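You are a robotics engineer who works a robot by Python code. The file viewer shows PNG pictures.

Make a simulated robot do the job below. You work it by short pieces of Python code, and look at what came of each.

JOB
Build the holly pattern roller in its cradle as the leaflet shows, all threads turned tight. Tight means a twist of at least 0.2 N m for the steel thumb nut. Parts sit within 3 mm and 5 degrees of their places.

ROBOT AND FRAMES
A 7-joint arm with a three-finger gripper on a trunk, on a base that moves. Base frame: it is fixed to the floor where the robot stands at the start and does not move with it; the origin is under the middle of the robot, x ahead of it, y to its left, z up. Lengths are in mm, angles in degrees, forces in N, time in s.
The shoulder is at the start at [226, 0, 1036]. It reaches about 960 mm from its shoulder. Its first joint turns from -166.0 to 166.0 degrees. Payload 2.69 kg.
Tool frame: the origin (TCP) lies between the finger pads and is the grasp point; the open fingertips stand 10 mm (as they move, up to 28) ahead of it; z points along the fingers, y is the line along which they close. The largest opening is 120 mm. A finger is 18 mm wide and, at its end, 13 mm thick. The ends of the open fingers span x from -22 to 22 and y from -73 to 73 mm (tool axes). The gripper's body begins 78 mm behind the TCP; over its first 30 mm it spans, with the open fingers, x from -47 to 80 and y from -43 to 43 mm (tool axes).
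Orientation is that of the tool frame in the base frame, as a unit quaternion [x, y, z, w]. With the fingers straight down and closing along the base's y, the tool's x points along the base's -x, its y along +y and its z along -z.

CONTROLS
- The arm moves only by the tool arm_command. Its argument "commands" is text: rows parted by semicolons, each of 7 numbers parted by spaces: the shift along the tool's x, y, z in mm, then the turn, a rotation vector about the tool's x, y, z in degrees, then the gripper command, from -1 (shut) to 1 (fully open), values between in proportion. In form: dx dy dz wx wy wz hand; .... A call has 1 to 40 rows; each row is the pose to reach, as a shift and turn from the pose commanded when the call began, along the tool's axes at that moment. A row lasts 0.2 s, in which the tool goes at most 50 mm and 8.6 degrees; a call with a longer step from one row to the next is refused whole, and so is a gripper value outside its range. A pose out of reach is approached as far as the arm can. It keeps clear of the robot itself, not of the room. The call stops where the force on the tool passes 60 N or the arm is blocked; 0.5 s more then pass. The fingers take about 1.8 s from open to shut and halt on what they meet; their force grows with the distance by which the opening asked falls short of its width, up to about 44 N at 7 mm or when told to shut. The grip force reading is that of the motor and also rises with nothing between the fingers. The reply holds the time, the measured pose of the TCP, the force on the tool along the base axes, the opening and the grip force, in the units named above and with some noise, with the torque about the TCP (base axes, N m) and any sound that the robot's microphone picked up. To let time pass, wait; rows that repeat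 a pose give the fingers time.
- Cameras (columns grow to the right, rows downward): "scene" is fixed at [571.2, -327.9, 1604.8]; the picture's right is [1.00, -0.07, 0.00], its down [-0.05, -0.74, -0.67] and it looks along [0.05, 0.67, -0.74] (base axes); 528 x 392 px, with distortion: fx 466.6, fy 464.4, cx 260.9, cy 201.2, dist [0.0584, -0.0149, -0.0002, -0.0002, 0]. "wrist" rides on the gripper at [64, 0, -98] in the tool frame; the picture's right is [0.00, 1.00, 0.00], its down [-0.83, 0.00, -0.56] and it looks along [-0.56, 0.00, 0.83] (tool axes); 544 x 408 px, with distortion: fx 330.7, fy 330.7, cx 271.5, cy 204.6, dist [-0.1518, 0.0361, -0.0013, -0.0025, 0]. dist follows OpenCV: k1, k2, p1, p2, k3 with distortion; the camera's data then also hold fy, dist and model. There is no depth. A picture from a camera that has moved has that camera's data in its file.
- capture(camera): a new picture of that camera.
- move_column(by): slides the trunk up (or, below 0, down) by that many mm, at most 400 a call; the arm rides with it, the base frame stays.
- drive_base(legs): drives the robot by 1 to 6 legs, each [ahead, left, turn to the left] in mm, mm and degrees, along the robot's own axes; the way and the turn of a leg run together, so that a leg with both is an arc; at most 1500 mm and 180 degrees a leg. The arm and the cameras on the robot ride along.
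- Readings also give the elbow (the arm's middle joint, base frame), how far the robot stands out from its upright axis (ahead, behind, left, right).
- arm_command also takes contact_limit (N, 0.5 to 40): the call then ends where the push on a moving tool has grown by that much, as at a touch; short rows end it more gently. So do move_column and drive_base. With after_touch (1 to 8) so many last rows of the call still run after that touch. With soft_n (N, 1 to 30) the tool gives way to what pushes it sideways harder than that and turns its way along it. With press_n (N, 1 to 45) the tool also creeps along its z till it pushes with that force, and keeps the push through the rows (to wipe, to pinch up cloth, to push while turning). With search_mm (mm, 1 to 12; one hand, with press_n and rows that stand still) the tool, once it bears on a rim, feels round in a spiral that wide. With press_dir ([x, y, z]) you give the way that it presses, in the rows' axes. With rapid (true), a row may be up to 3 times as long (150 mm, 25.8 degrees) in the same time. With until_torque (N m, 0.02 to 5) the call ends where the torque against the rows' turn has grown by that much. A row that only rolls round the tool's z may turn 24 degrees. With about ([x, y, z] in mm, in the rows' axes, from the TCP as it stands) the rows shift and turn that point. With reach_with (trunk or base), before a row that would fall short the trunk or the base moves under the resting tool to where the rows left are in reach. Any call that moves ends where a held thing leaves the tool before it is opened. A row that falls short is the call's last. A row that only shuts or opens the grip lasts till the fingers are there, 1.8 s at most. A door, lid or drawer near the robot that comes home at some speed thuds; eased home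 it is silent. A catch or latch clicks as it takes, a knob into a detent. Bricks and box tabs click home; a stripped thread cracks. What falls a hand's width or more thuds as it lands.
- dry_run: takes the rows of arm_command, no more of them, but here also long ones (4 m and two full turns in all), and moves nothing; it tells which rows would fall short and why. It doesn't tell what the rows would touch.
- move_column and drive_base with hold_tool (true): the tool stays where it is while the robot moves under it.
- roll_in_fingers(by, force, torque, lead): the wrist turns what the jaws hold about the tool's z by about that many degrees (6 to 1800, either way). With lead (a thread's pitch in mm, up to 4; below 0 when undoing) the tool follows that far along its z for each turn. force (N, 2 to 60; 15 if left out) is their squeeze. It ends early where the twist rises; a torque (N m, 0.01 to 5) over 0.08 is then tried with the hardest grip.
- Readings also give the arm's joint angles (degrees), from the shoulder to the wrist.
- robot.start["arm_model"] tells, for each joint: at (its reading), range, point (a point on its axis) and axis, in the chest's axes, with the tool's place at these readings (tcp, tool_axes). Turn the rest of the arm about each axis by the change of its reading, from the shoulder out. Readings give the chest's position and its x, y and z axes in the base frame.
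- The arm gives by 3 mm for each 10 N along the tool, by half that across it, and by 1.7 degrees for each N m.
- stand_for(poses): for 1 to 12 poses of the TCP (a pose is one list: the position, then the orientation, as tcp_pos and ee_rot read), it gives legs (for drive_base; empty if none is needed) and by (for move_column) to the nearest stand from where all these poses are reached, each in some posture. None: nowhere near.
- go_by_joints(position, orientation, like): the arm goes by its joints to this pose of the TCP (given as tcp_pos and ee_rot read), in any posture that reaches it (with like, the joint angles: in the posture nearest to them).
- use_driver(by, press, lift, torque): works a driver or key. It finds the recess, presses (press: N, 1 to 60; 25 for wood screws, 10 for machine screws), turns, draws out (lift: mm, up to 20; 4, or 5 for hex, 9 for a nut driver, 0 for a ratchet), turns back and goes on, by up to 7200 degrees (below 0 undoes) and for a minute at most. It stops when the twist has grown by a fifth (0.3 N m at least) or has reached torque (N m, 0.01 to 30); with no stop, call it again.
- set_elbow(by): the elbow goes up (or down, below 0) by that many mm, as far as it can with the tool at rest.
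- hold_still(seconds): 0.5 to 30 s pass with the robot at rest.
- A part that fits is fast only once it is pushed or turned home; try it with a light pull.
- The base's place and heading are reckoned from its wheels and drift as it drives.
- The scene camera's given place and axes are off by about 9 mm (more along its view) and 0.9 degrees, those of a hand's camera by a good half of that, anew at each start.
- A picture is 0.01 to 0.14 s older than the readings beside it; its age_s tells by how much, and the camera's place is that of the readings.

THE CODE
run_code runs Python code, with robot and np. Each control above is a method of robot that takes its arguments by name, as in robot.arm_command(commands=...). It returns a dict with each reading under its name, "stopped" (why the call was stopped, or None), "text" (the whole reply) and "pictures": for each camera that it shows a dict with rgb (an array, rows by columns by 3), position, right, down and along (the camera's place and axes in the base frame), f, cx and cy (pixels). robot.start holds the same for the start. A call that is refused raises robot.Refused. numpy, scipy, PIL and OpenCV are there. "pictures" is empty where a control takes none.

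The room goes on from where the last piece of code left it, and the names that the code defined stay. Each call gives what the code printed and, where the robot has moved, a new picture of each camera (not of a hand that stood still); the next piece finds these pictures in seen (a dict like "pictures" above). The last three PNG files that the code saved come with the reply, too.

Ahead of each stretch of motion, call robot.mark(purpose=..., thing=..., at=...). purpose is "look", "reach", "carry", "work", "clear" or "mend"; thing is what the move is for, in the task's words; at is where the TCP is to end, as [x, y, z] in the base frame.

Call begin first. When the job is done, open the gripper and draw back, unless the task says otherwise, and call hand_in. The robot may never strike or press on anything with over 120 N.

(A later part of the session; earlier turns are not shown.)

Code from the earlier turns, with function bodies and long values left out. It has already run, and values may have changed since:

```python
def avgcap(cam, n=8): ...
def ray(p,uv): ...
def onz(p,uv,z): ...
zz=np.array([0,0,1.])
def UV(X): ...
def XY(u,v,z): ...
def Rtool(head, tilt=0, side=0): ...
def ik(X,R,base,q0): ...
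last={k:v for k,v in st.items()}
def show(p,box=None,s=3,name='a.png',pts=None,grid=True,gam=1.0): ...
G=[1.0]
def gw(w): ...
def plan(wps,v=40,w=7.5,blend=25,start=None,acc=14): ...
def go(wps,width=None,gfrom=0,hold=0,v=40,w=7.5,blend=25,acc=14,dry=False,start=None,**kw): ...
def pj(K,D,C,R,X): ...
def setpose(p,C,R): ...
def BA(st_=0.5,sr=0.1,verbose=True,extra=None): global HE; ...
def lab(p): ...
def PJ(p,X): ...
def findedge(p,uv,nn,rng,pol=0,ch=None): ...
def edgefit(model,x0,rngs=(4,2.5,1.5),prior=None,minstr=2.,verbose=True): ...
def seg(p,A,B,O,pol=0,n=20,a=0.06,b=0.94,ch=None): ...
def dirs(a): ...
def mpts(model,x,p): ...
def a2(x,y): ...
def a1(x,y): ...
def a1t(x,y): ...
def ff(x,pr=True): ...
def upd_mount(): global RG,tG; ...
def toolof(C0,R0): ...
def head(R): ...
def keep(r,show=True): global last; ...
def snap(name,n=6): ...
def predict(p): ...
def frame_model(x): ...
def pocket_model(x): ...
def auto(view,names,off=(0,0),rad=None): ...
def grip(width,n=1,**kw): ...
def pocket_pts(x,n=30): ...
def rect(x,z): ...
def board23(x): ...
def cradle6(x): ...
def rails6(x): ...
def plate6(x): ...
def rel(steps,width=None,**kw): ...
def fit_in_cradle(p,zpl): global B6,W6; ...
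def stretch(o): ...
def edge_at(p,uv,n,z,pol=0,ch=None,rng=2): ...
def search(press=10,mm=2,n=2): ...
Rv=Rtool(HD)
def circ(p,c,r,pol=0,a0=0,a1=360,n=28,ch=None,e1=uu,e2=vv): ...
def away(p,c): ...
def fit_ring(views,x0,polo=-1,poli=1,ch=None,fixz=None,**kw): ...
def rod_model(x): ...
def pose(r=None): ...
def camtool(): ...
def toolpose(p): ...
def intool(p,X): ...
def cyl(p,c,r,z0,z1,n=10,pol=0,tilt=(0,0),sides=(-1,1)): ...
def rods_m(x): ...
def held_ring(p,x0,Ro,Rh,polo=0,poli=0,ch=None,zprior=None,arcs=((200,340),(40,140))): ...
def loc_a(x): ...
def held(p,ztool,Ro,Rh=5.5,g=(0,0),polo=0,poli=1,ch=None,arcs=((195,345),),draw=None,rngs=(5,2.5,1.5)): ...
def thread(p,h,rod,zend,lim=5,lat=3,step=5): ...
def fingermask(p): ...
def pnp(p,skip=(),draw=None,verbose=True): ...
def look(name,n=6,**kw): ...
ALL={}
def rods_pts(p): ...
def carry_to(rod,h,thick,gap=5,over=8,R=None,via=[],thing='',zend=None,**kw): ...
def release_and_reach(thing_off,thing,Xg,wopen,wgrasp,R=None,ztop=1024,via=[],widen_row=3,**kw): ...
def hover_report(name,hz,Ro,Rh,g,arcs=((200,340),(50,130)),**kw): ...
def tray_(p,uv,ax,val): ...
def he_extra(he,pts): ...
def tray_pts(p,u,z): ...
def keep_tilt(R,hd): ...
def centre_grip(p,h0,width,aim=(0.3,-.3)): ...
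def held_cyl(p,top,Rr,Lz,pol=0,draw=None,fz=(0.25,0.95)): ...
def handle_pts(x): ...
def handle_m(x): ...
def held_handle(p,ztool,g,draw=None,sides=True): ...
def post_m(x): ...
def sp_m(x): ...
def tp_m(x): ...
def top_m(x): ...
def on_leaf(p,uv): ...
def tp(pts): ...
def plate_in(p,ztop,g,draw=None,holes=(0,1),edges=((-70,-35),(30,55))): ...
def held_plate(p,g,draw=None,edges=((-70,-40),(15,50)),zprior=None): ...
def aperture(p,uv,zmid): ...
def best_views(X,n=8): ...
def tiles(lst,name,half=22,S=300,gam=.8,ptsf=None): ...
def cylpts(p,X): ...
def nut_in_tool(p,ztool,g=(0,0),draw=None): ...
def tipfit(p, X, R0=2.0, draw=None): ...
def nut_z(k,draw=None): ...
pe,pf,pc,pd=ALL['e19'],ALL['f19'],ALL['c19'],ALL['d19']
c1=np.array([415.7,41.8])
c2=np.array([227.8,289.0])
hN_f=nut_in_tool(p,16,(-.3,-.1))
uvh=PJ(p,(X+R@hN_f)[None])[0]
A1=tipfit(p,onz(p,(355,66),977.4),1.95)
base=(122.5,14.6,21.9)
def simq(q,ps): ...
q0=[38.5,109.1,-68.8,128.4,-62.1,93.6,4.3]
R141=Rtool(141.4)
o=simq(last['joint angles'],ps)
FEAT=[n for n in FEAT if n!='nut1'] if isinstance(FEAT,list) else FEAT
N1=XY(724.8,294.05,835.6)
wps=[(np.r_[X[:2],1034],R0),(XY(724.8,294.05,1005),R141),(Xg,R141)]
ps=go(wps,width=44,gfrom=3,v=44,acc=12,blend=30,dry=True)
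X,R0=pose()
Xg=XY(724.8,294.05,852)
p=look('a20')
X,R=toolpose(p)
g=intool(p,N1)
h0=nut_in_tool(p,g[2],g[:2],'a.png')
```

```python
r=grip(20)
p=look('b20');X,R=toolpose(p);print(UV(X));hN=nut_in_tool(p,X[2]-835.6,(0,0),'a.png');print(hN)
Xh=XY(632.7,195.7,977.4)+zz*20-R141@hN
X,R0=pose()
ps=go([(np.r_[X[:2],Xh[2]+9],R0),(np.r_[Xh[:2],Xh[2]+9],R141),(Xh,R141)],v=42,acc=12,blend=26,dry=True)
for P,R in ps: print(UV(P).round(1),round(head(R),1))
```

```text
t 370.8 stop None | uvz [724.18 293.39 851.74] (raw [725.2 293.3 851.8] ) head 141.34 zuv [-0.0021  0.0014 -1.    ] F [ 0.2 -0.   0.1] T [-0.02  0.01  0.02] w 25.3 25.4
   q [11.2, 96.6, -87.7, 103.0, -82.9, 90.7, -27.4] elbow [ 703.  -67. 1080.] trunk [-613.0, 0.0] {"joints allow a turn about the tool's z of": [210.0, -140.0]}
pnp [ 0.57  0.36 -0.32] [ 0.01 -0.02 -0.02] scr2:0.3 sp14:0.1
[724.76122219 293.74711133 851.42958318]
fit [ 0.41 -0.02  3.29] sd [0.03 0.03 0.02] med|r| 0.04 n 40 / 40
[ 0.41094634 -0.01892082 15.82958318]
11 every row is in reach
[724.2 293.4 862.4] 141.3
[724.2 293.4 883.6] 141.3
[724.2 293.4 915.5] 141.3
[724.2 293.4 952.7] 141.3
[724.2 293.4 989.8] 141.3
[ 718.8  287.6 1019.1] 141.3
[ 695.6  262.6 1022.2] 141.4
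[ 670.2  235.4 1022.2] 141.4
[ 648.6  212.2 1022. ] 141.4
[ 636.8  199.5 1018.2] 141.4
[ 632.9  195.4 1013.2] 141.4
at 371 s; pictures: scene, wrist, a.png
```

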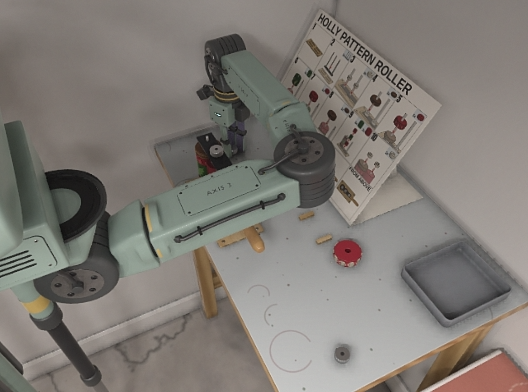

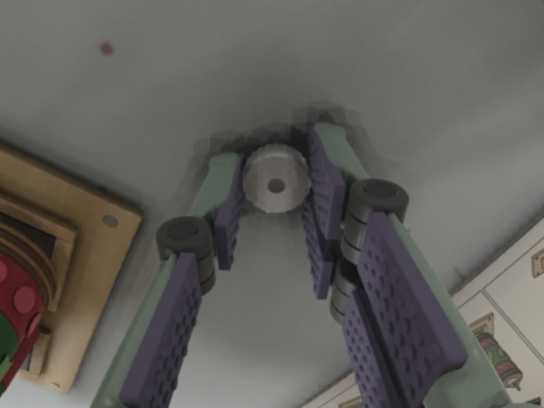

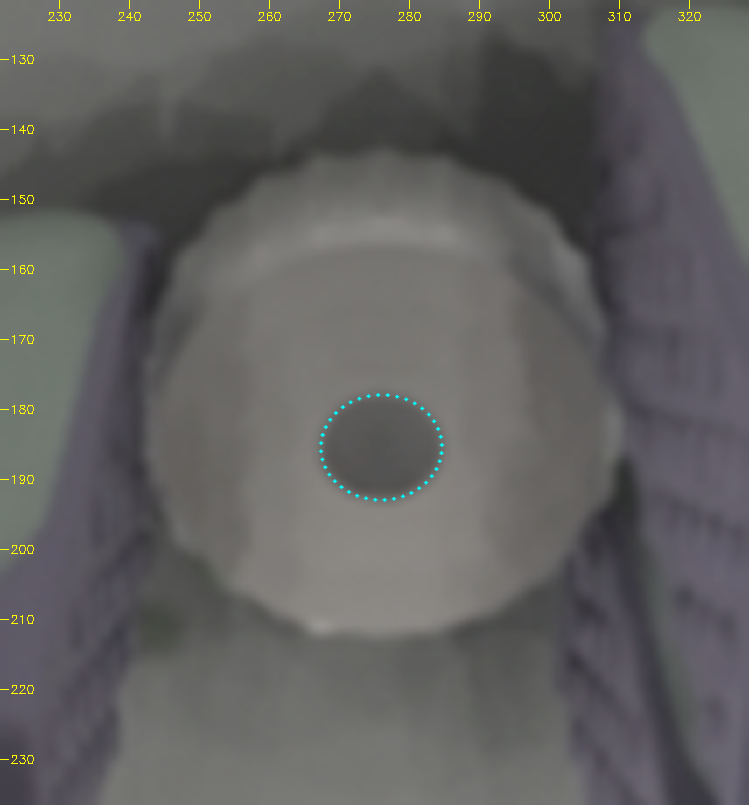

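```python
T1n=XY(632.7,195.7,977.4)
r=carry_to(T1n,hN,16,gap=4.5,over=9,R=R141,thing='steel thumb nut',zend=1005.5)
p=look('c20');X,R=toolpose(p);h=nut_in_tool(p,hN[2],hN[:2]);print('hole',UV(X+R@h),'tool',UV(X),head(R))
show(p,(130,40,420,350),4,'a.png',gam=.65,pts=PJ(p,np.array([T1n,XY(632.05,143.33,985),XY(649.4,214.2,968.9),XY(648,64.3,968.9),XY(615.4,214.5,968.9)])))
```

```text
t 373.5 stop None | uvz [ 632.79  196.4  1015.55] (raw [ 632.8  195.9 1015.1] ) head 141.23 zuv [-0.0004 -0.002  -1.    ] F [ 0.9  0.1 -0.7] T [ 0.01 -0.01 -0.01] w 25.3 24.9
   q [25.5, 107.2, -64.6, 118.9, -62.1, 102.6, -19.1] elbow [ 663. -151. 1158.] trunk [-613.0, 0.0] {"joints allow a turn about the tool's z of": [200.0, -160.0]}
pnp [ 0.17  0.29 -0.18] [0.03 0.01 0.09] scr1:0.6 scr3:0.5 scr4:1.0 sp1:0.3 sp4:0.2 sp5:0.4 sp8:0.1 sp9:0.4 sp10:0.9 sp13:0.1 redstar:0.5 sp17:0.1
fit [ 0.42 -0.01  3.26] sd [0.03 0.03 0.02] med|r| 0.06 n 40 / 40
hole [632.81811821 197.13342171 999.51257616] tool [ 633.03805079  196.79825725 1015.34257734] 141.31793036113837
at 373 s; pictures: scene, wrist, a.png
```

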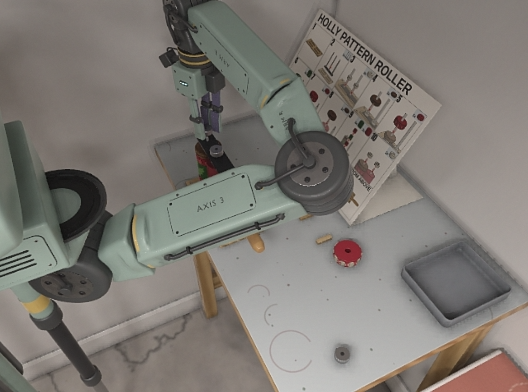

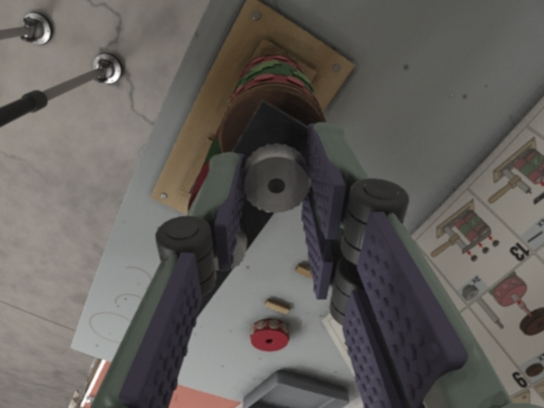

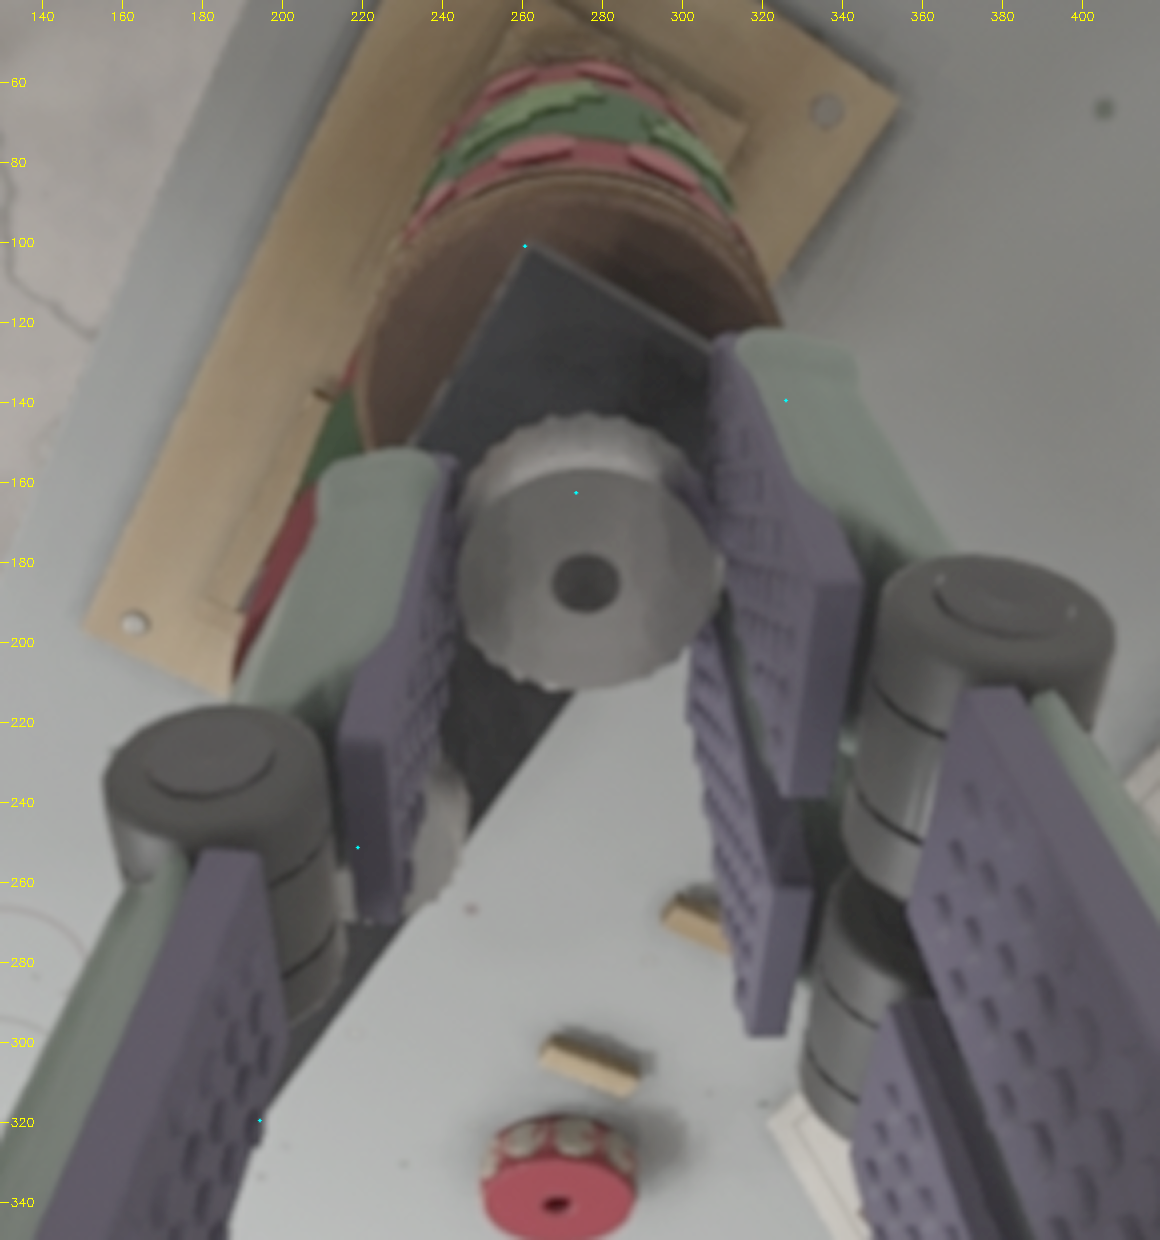

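```python
pf=ALL['f19'];p=ALL['c20']
show(pf,(335,42,375,85),16,'a.png',gam=.7,pts=PJ(pf,np.array([A1,T1n])))
show(p,(225,85,320,165),10,'b.png',gam=.5)
```

```text
at 373 s; pictures: a.png, b.png
```

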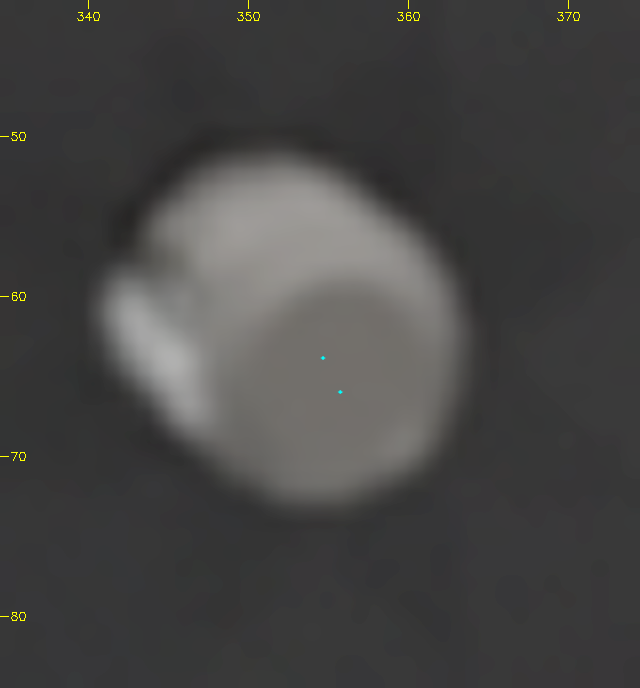

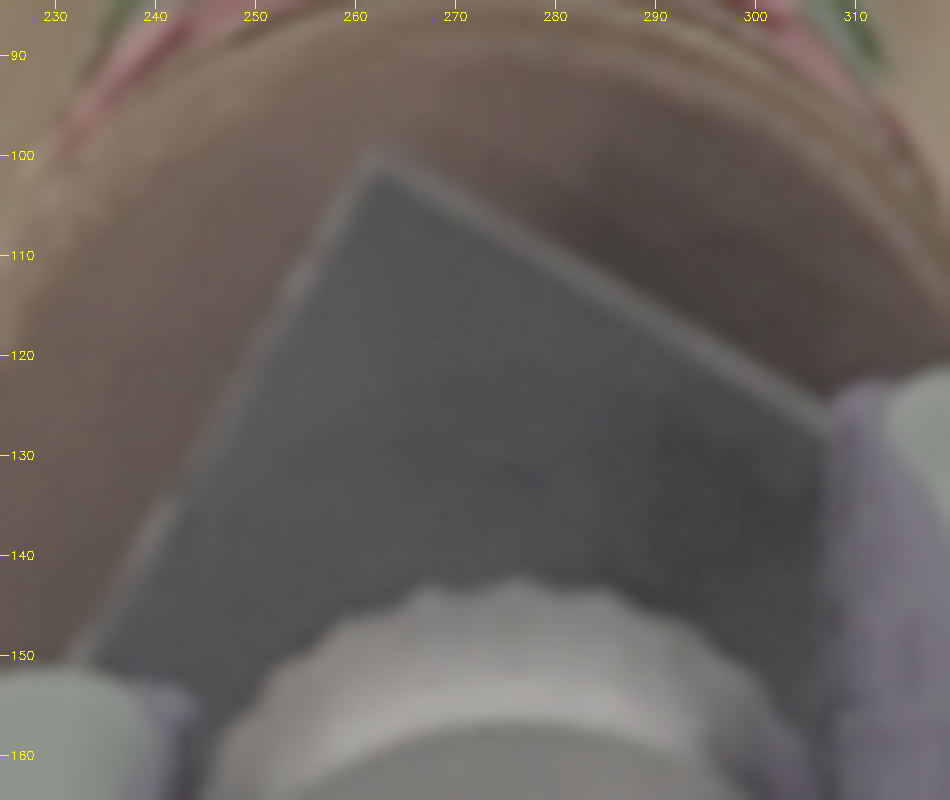

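```python
ZP=968.9
def plate_edges(p,parts):
    # x: u,v of the centre of the rod-1 end, heading
    def m(x):
        c=XY(x[0],x[1],ZP);a=np.radians(x[2]);ex=np.array([np.cos(a),np.sin(a),0]);ey=np.array([np.sin(a),-np.cos(a),0])
        o=[]
        for nm,a0,a1 in parts:
            if nm=='R': o.append(seg(p,c+17*ey,c+17*ey-150*ex,ey,1,a=a0/150,b=a1/150))
            if nm=='L': o.append(seg(p,c-17*ey,c-17*ey-150*ex,-ey,1,a=a0/150,b=a1/150))
            if nm=='E': o.append(seg(p,c-17*ey,c+17*ey,ex,1,a=a0/34,b=a1/34))
            if nm=='F': o.append(seg(p,c-17*ey-150*ex,c+17*ey-150*ex,-ex,1,a=a0/34,b=a1/34))
        return o
    x=edgefit(m,[632.5,214.3,111.4],rngs=(3,2,1.2));return x,m
xf,mf=plate_edges(pf,[('R',2,12),('R',100,148),('L',15,70),('E',16,33),('F',16,33)])
xc,mc=plate_edges(p,[('R',42,60),('R',80,140),('L',2,24),('E',2,23)])
tip_f=UV(onz(pf,(355.8,64.5),977.4));print(tip_f,tip_f[:2]-xf[:2])
tip_c=xc[:2]+tip_f[:2]-xf[:2];print('rod1 now',tip_c)
show(p,(170,80,340,330),5,'a.png',gam=.6,pts=mpts(mc,xc,p))
```

```text
fit [632.95 214.37 111.28] sd [0.05 0.05 0.03] med|r| 0.15 n 87 / 100
fit [633.15 214.39 111.15] sd [0.05 0.03 0.04] med|r| 0.10 n 68 / 80
[633.15223892 195.73819877 977.4       ] [  0.20552434 -18.63341148]
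rod1 now [633.35505485 195.75723709]
at 373 s; pictures: a.png
```

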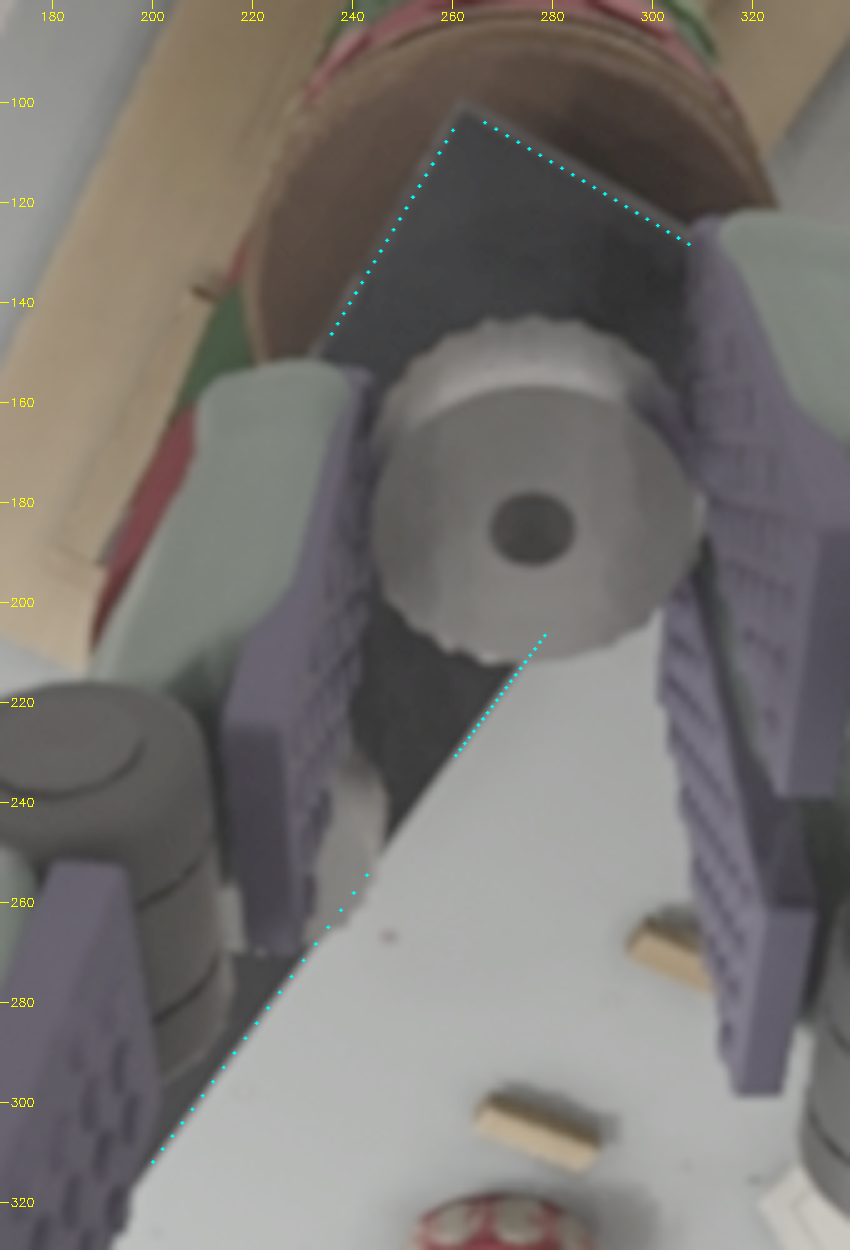

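```python
p=ALL['c20'];X,R=toolpose(p);d=UV(XY(633.2,195.8,977.4)-(X+R@h))[:2];print(d)
r=rel([(d[0],d[1],z) for z in (-1.5,-3.5,-5.5,-7,-8.5,-10,-11.5,-13,-14.5)],contact_limit=4)
p=look('d20');X,R=toolpose(p);h2=nut_in_tool(p,hN[2],hN[:2]);print('hole',UV(X+R@h2),'tool',UV(X),head(R),'nut bottom',X[2]-16-hN[2])
xd,md=plate_edges(p,[('R',50,62),('R',90,140),('L',2,24),('E',2,21)])
show(p,(130,40,420,350),3,'a.png',gam=.65)
s=avgcap('scene',4);show(s,(170,100,270,200),9,'b.png')
```

```text
[ 0.38188179 -1.33342171]
t 375.4 stop stopped in row 7: the force on the tool changed by as much as was asked; the commanded pose now lies on the row's line, as far along as the tool got | uvz [ 633.17  196.31 1005.45] (raw [ 633.3  196.6 1005.6] ) head 141.27 zuv [-0.0002 -0.0019 -1.    ] F [-2.1  0.7 -0.1] T [0.03 0.06 0.02] w 25.3 25.2
   q [25.9, 106.4, -65.5, 120.0, -63.0, 101.8, -19.1] elbow [ 668. -153. 1151.] trunk [-613.0, 0.0] {"joints allow a turn about the tool's z of": [200.0, -150.0], 'stopped in row 7': "the force on the tool changed by as much as was asked; the commanded pose now lies on the row's line, as far along as the tool got"}
pnp [ 0.24 -0.31 -0.21] [ 0.   -0.    0.04] scr1:1.3 scr3:0.1 scr4:0.7 sp1:0.4 sp4:0.2 sp5:0.3 sp8:0.2 sp9:0.6 sp10:0.8 sp13:0.2 redstar:0.5 sp17:0.2
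fit [0.38 0.01 3.27] sd [0.03 0.03 0.02] med|r| 0.06 n 40 / 40
hole [633.27835357 196.32364436 989.41162284] tool [ 633.4536692   196.01892412 1005.24179015] 141.3099431307734 nut bottom 973.4122069664202
fit [633.4  215.17 111.06] sd [0.05 0.03 0.04] med|r| 0.16 n 78 / 80
at 375 s; pictures: scene, wrist, a.png, b.png
```

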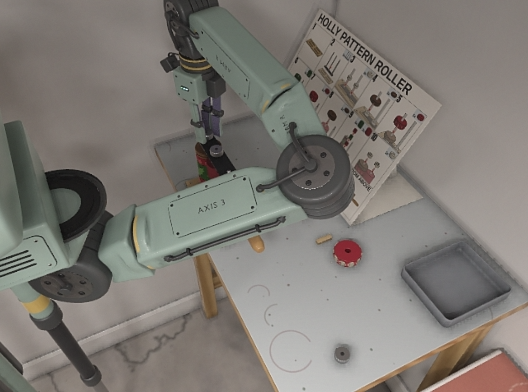

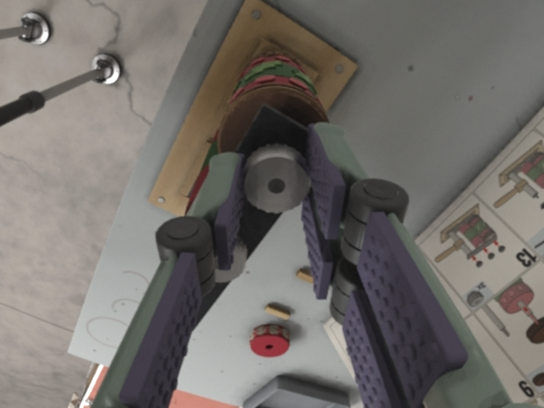

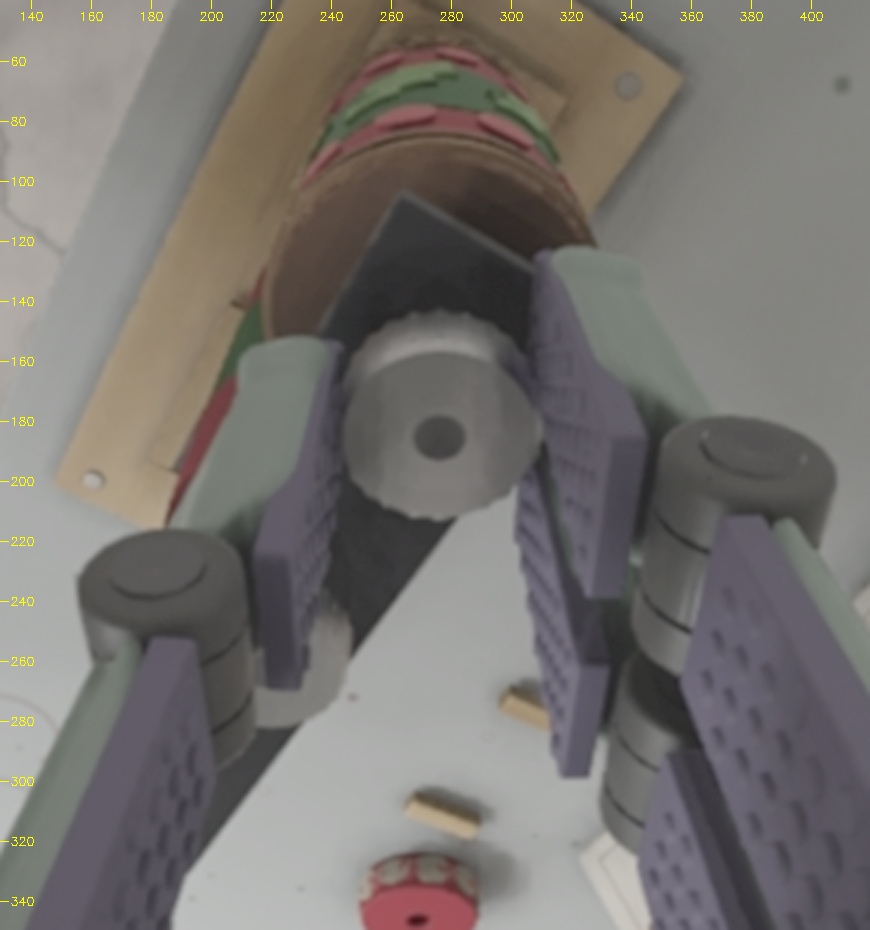

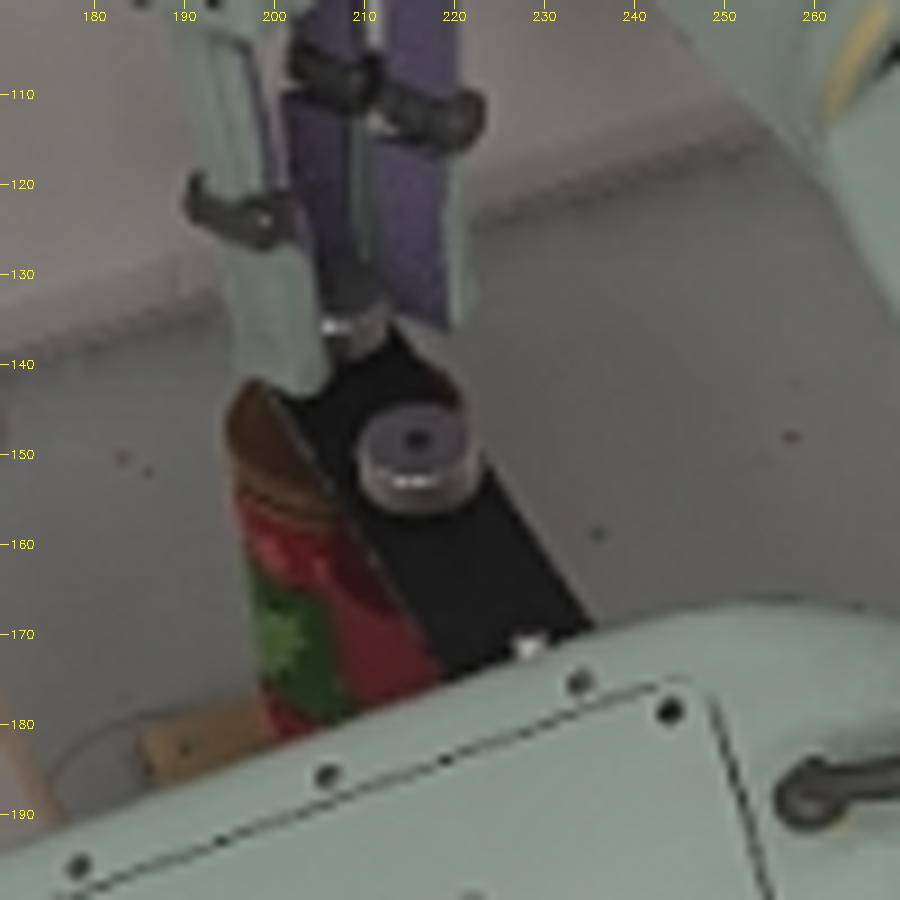

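```python
pe=ALL['e19'];X,R=toolpose(pe)
def on_toolplane(p,uv,axis,val):
    X,R=toolpose(p);C=R.T@(np.array(p['position'])-X);d=R.T@ray(p,np.array(uv,float));t=(val-C[axis])/d[axis];return C+t*d
pts=[]
for z in (28,24,20,16,12):
    for x in (22,4,-4,-22):
        for y in (18.8,31.8): pts.append(X+R@np.array([x,y,z]))
show(pe,(300,105,420,235),8,'a.png',gam=.6,pts=PJ(pe,np.array(pts)))
for uv in [(361,129),(362,138),(375,160),(386,177),(327,124)]:
    print(uv,on_toolplane(pe,uv,0,22).round(1),on_toolplane(pe,uv,2,28).round(1))
```

```text
(361, 129) [22.  30.7 20.9] [19.4 32.8 28. ]
(362, 138) [22.  28.9 12. ] [15.7 33.7 28. ]
(375, 160) [22.  28.7 -5.4] [ 6.3 40.7 28. ]
(386, 177) [ 22.   28.9 -16. ] [-1.4 47.  28. ]
(327, 124) [22.  18.7 25.1] [21.  19.2 28. ]
at 375 s; pictures: a.png
```

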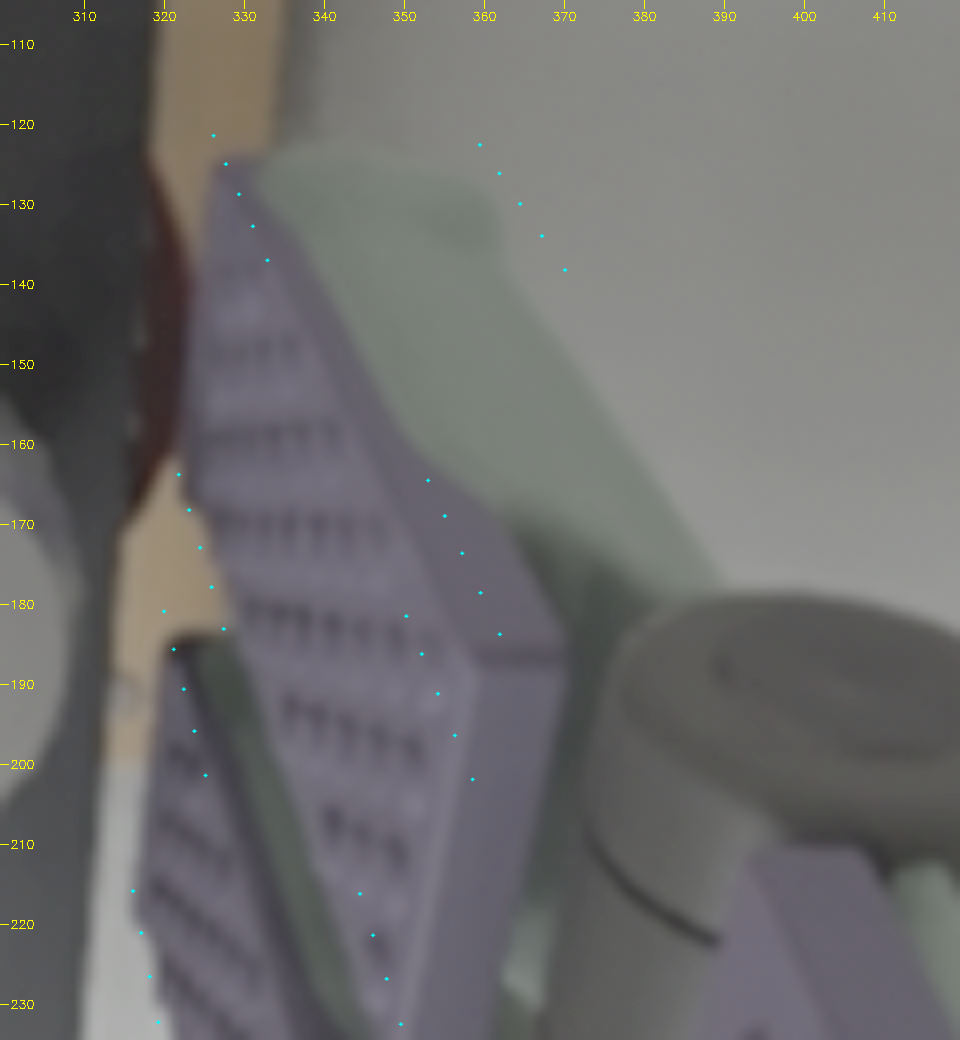

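```python
X,R=pose()
robot.mark(purpose='work',thing='steel thumb nut',at=[X[0],X[1],1001.2])
g0,g1=gw(20),gw(35)
rw=[(10,g0),(28,g0),(46,g0),(61,g0),(68,g0),(68,g1),(56,g1),(34,g1),(10,g1),(-14,g1),(-36,g1),(-50,g1)]
cmd='; '.join('0 0 %.2f 0 0 %g %.4f'%(min(i+1,5)*0.04,a,g) for i,(a,g) in enumerate(rw))
r=keep(robot.arm_command(commands=cmd));G[0]=g1
p=look('e20');X,R=toolpose(p);h2=nut_in_tool(p,hN[2],(0,0));print(UV(X),head(R))
show(p,(130,0,420,330),3,'a.png',gam=.7)
```

```text
t 378.5 stop None | uvz [ 634.44  195.04 1004.23] (raw [ 634.4  194.8 1004.2] ) head 191.49 zuv [ 0.0012 -0.0026 -1.    ] F [ 0.4 -0.1 -0.1] T [0.   0.01 0.  ] w 35.1 0.1
   q [26.1, 106.2, -65.7, 120.2, -63.3, 101.7, -69.2] elbow [ 668. -153. 1151.] trunk [-613.0, 0.0] {"joints allow a turn about the tool's z of": [250.0, -110.0]}
pnp [-0.97  0.12  0.78] [-0.02  0.02 -0.02] scr1:1.1 scr3:0.7 sp5:0.1 sp6:1.6 sp7:1.6 sp9:0.2 sp10:0.1 sp11:1.3 redstar:0.4 sp14:0.1 sp15:0.1 sp16:0.3
fit [0.59 0.52 3.29] sd [0.03 0.03 0.02] med|r| 0.05 n 40 / 40
[ 633.42844161  195.13277578 1004.97717113] 191.46948979690745
at 378 s; pictures: scene, wrist, a.png
```

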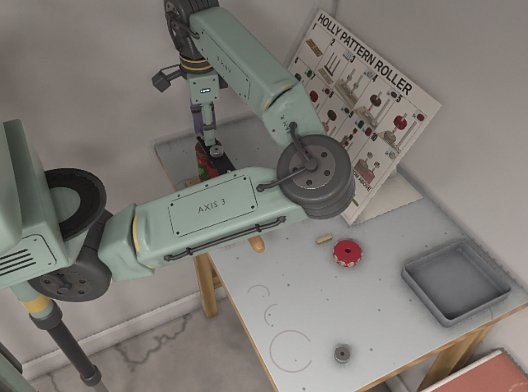

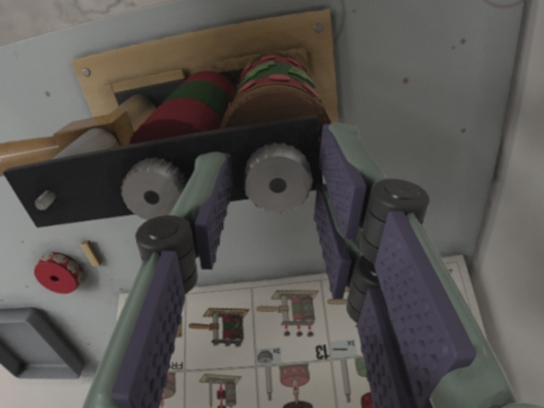

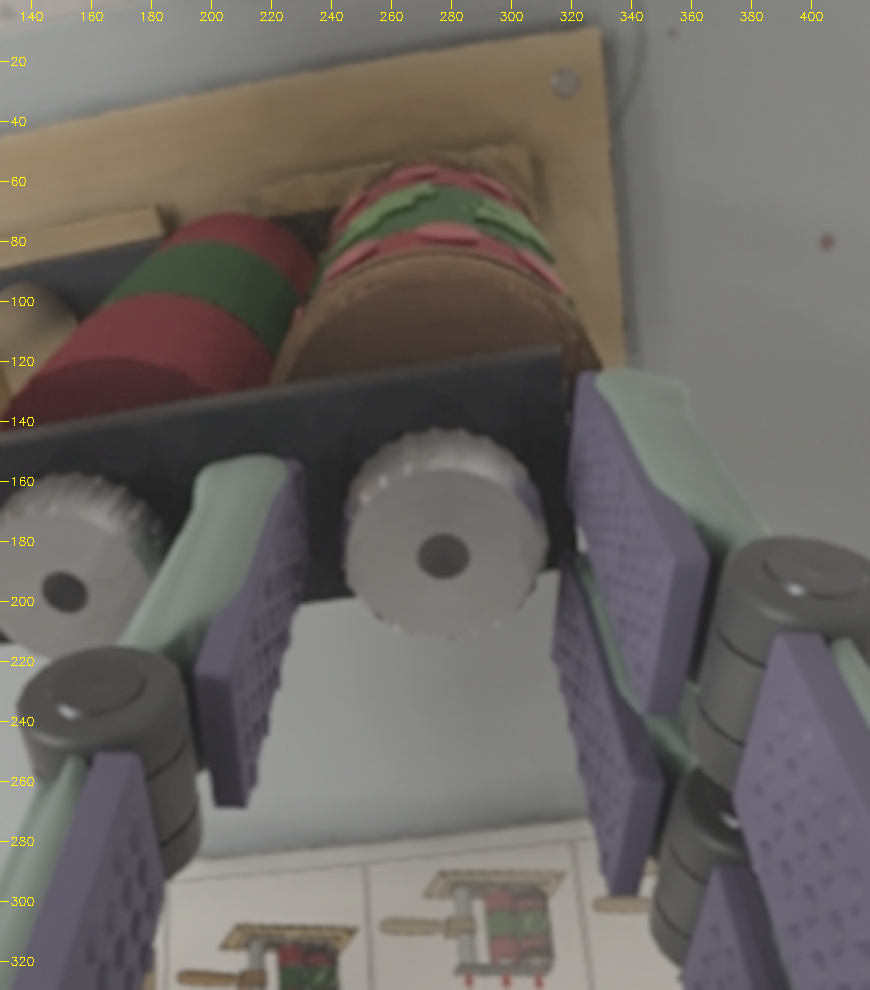

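```python
r=keep(robot.roll_in_fingers(by=1800,force=15,torque=0.32,lead=1.0));print(r['text'])
G[0]=gw(r['grip_width'])
p=look('f20');X,R=toolpose(p);print(UV(X),head(R))
show(p,(60,0,420,330),3,'a.png',gam=.7)
s=avgcap('scene',4);show(s,(170,100,270,200),9,'b.png')
```

```text
t 437.8 stop None | uvz [ 634.89  195.51 1008.53] (raw [ 634.6  195.9 1008.5] ) head 321.02 zuv [-0.0026 -0.0012 -1.    ] F [-0.  -0.1 -0. ] T [-0.01  0.03 -0.02] w 38.1 0.1
   q [33.0, 123.7, -73.1, 119.7, -52.7, 86.3, 151.3] elbow [ 609. -164. 1246.] trunk [-615.0, -2.0] {'fingers rolled': 1130.0, 'strokes': 7}
time: 437.8
tcp_pos: [515.0, 419.4, 1008.5]
ee_rot: [0.943, -0.334, 0.0, 0.002]
wrist_force: [-0.2, -0.3, 0.1]
mean force: [0.04, -0.1, -0.02]
ft_torque: [-0.02, 0.02, -0.02]
grip_width: 38.1
grasp_force: 0.1
joint angles: [33.0, 123.7, -73.1, 119.7, -52.7, 86.3, 151.3]
elbow: [626.0, 75.6, 1245.6]
trunk travel left (down, up): [-615.0, -2.0]
robot x, y, heading: [122.5, 14.6, 21.9]
stands out: [580.0, 306.0, 306.0, 306.0]
chest position: [238.5, 62.5, 1036.9]
chest axes: [[0.9288, 0.3707, -0.0001], [-0.3707, 0.9288, 0.0], [0.0001, 0.0, 1.0]]
fingers rolled: 1130.0
strokes: 7
pnp [-0.96 -0.65 -0.46] [-0.07  0.04  0.02] scr3:0.3 scr4:0.3 sp13:0.2 sp15:0.2 sp17:0.1
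[ 633.79886718  194.7615815  1008.06139644] 321.04120893836205
at 438 s; pictures: scene, wrist, a.png, b.png
```

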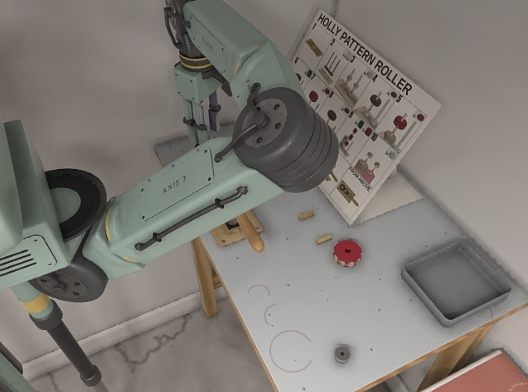

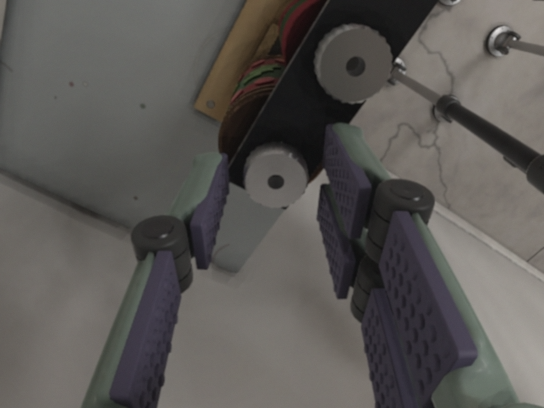

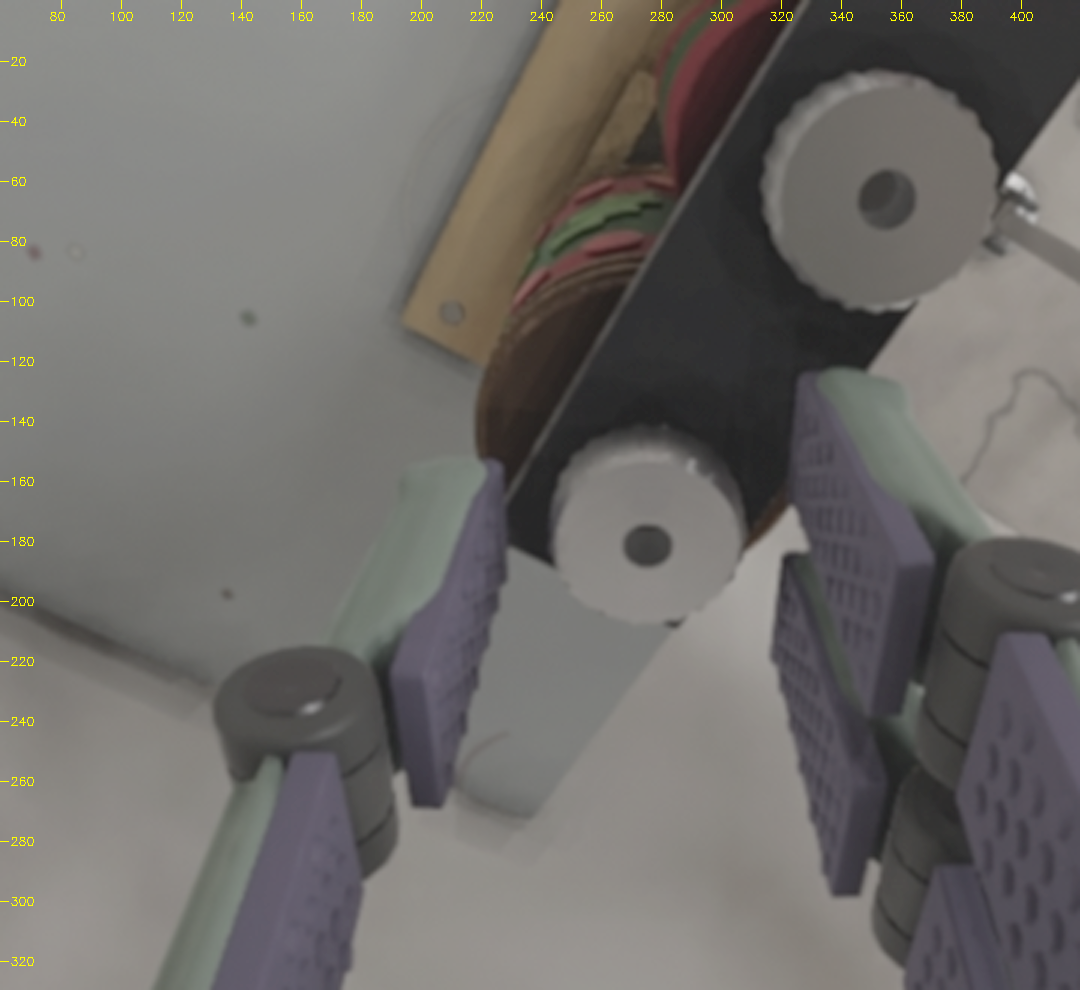

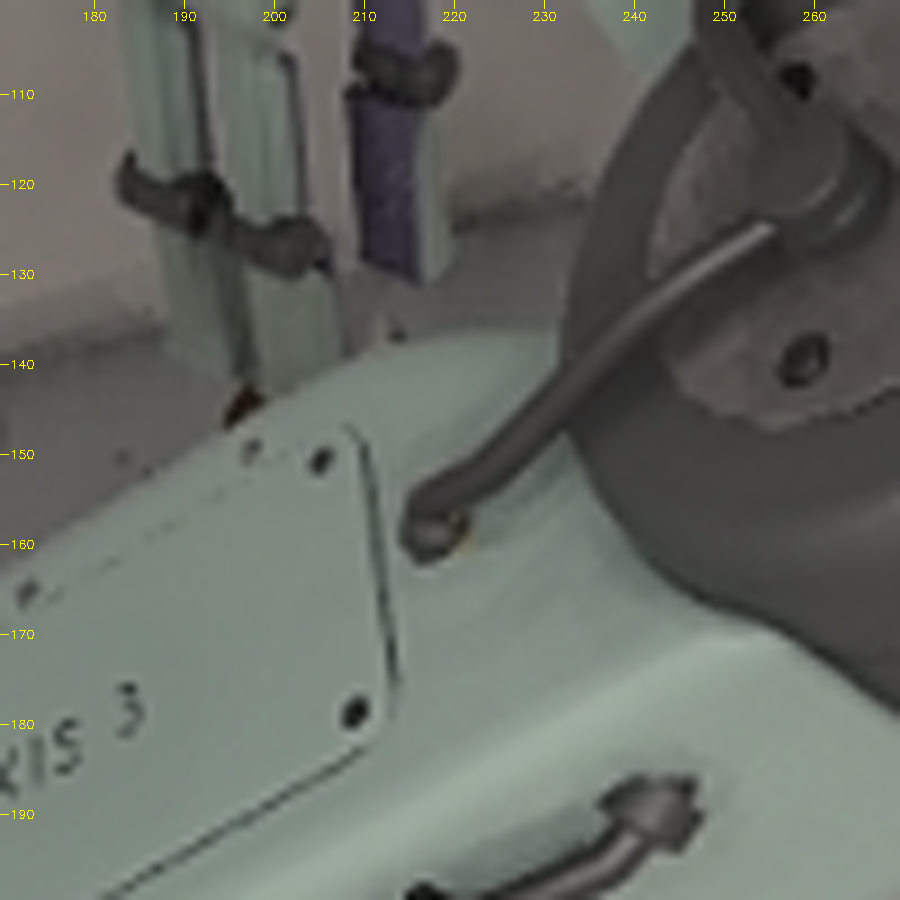

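```python
p=ALL['f20'];X,R=toolpose(p)
def nut_fit(p,uv0,z0,arcs=((0,360),),draw=None,pol=0):
    c0=UV(onz(p,uv0,z0))
    def mh(x): return [circ(p,XY(x[0],x[1],z0),x[2],1,n=40)]
    x=edgefit(mh,[c0[0],c0[1],3.3],rngs=(3,2,1.2))
    uv=PJ(p,XY(x[0],x[1],z0)[None])[0]
    return x,uv
xa,uva=nut_fit(p,(355,66),985.0);xb,uvb=nut_fit(p,(275.5,181.5),986.0)
A=onz(p,uva,985.0);print('A',UV(A))
for z in (985,986,987,988,989,990):
    B=onz(p,uvb,z);print(z,UV(B).round(2),np.linalg.norm((A-B)[:2]).round(2),'in tool',intool(p,B).round(2))
xp,mp=plate_edges(p,[('R',3,90),('L',60,90),('E',1,8)])
print(robot.dry_run(commands='0 0 4 0 0 0 %.3f'%G[0])['text'])
```

```text
fit [632.08 143.78   3.34] sd [0.02 0.02 0.02] med|r| 0.06 n 40 / 40
fit [633.18 195.95   3.25] sd [0.03 0.03 0.02] med|r| 0.05 n 40 / 40
A [632.07639422 143.78410553 985.        ]
985 [632.89 196.42 985.  ] 52.64 in tool [-1.89 -0.11 23.06]
986 [633.18 195.95 986.  ] 52.17 in tool [-1.34 -0.13 22.06]
987 [633.48 195.47 987.  ] 51.71 in tool [-0.78 -0.16 21.06]
988 [633.77 195.   988.  ] 51.24 in tool [-0.22 -0.18 20.06]
989 [634.07 194.52 989.  ] 50.78 in tool [ 0.34 -0.2  19.06]
990 [634.37 194.05 990.  ] 50.31 in tool [ 0.9  -0.23 18.06]
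fit [632.8  215.17 111.59] sd [0.08 0.13 0.08] med|r| 0.19 n 35 / 60
every row is in reach
at 438 s; pictures: scene, wrist
```

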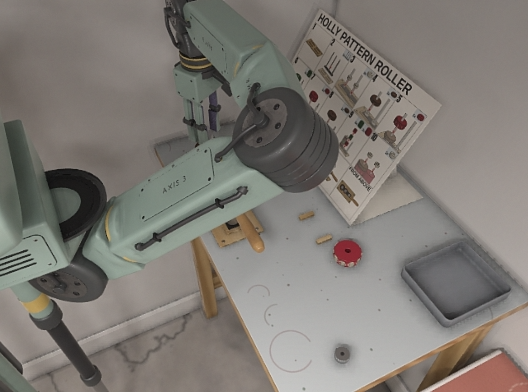

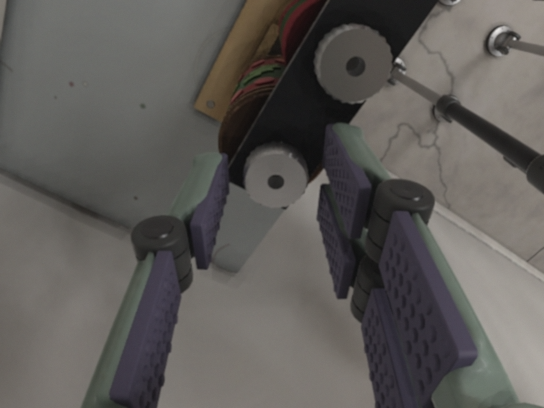

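```python
p=ALL['f20'];X,R=toolpose(p);hb=intool(p,onz(p,uvb,985.8));print(hb)
robot.mark(purpose='work',thing='steel thumb nut',at=[X[0],X[1],1002])
dx,dy=hb[0]-0.1,hb[1];g1=gw(31)
angs=[0,-8,-26,-49,-72,-95,-118,-141,-164,-187,-210,-233,-252,-264,-270]
cmd='; '.join('%.2f %.2f %.2f 0 0 %g %.4f'%(dx,dy,np.interp(-a,[118,252],[0,5.2]),a,g1) for a in angs)
print(robot.dry_run(commands=cmd)['text'])
r=keep(robot.arm_command(commands=cmd));G[0]=g1
p=look('g20');X,R=toolpose(p);h2=nut_in_tool(p,X[2]-985.8,(0,0));print(UV(X),head(R),h2)
show(p,(60,0,420,330),3,'a.png',gam=.7)
```

```text
[-1.4476882  -0.12715261 22.26100701]
every row is in reach
t 441.1 stop None | uvz [ 632.75  197.17 1004.2 ] (raw [ 633.2  198.1 1004.3] ) head 231.32 zuv [-0.006  -0.0007 -1.    ] F [1.  0.3 1.3] T [-0.03  0.01  0.01] w 31.0 0.2
   q [25.4, 105.5, -65.6, 120.0, -63.6, 102.2, -108.6] elbow [ 668. -151. 1149.] trunk [-615.0, -2.0] {"joints allow a turn about the tool's z of": [290.0, -70.0]}
pnp [-0.39 -0.23 -0.16] [-0.03  0.02  0.03] scr3:1.2 sp11:0.2 sp12:0.2 sp16:0.3 sp17:0.1
fit [-0.46 -1.24  3.28] sd [0.03 0.03 0.02] med|r| 0.03 n 40 / 40
[ 632.29695359  196.9273965  1003.99967038] 231.3483281286729 [-0.45944566 -1.24303455 18.19967038]
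at 441 s; pictures: scene, wrist, a.png
```

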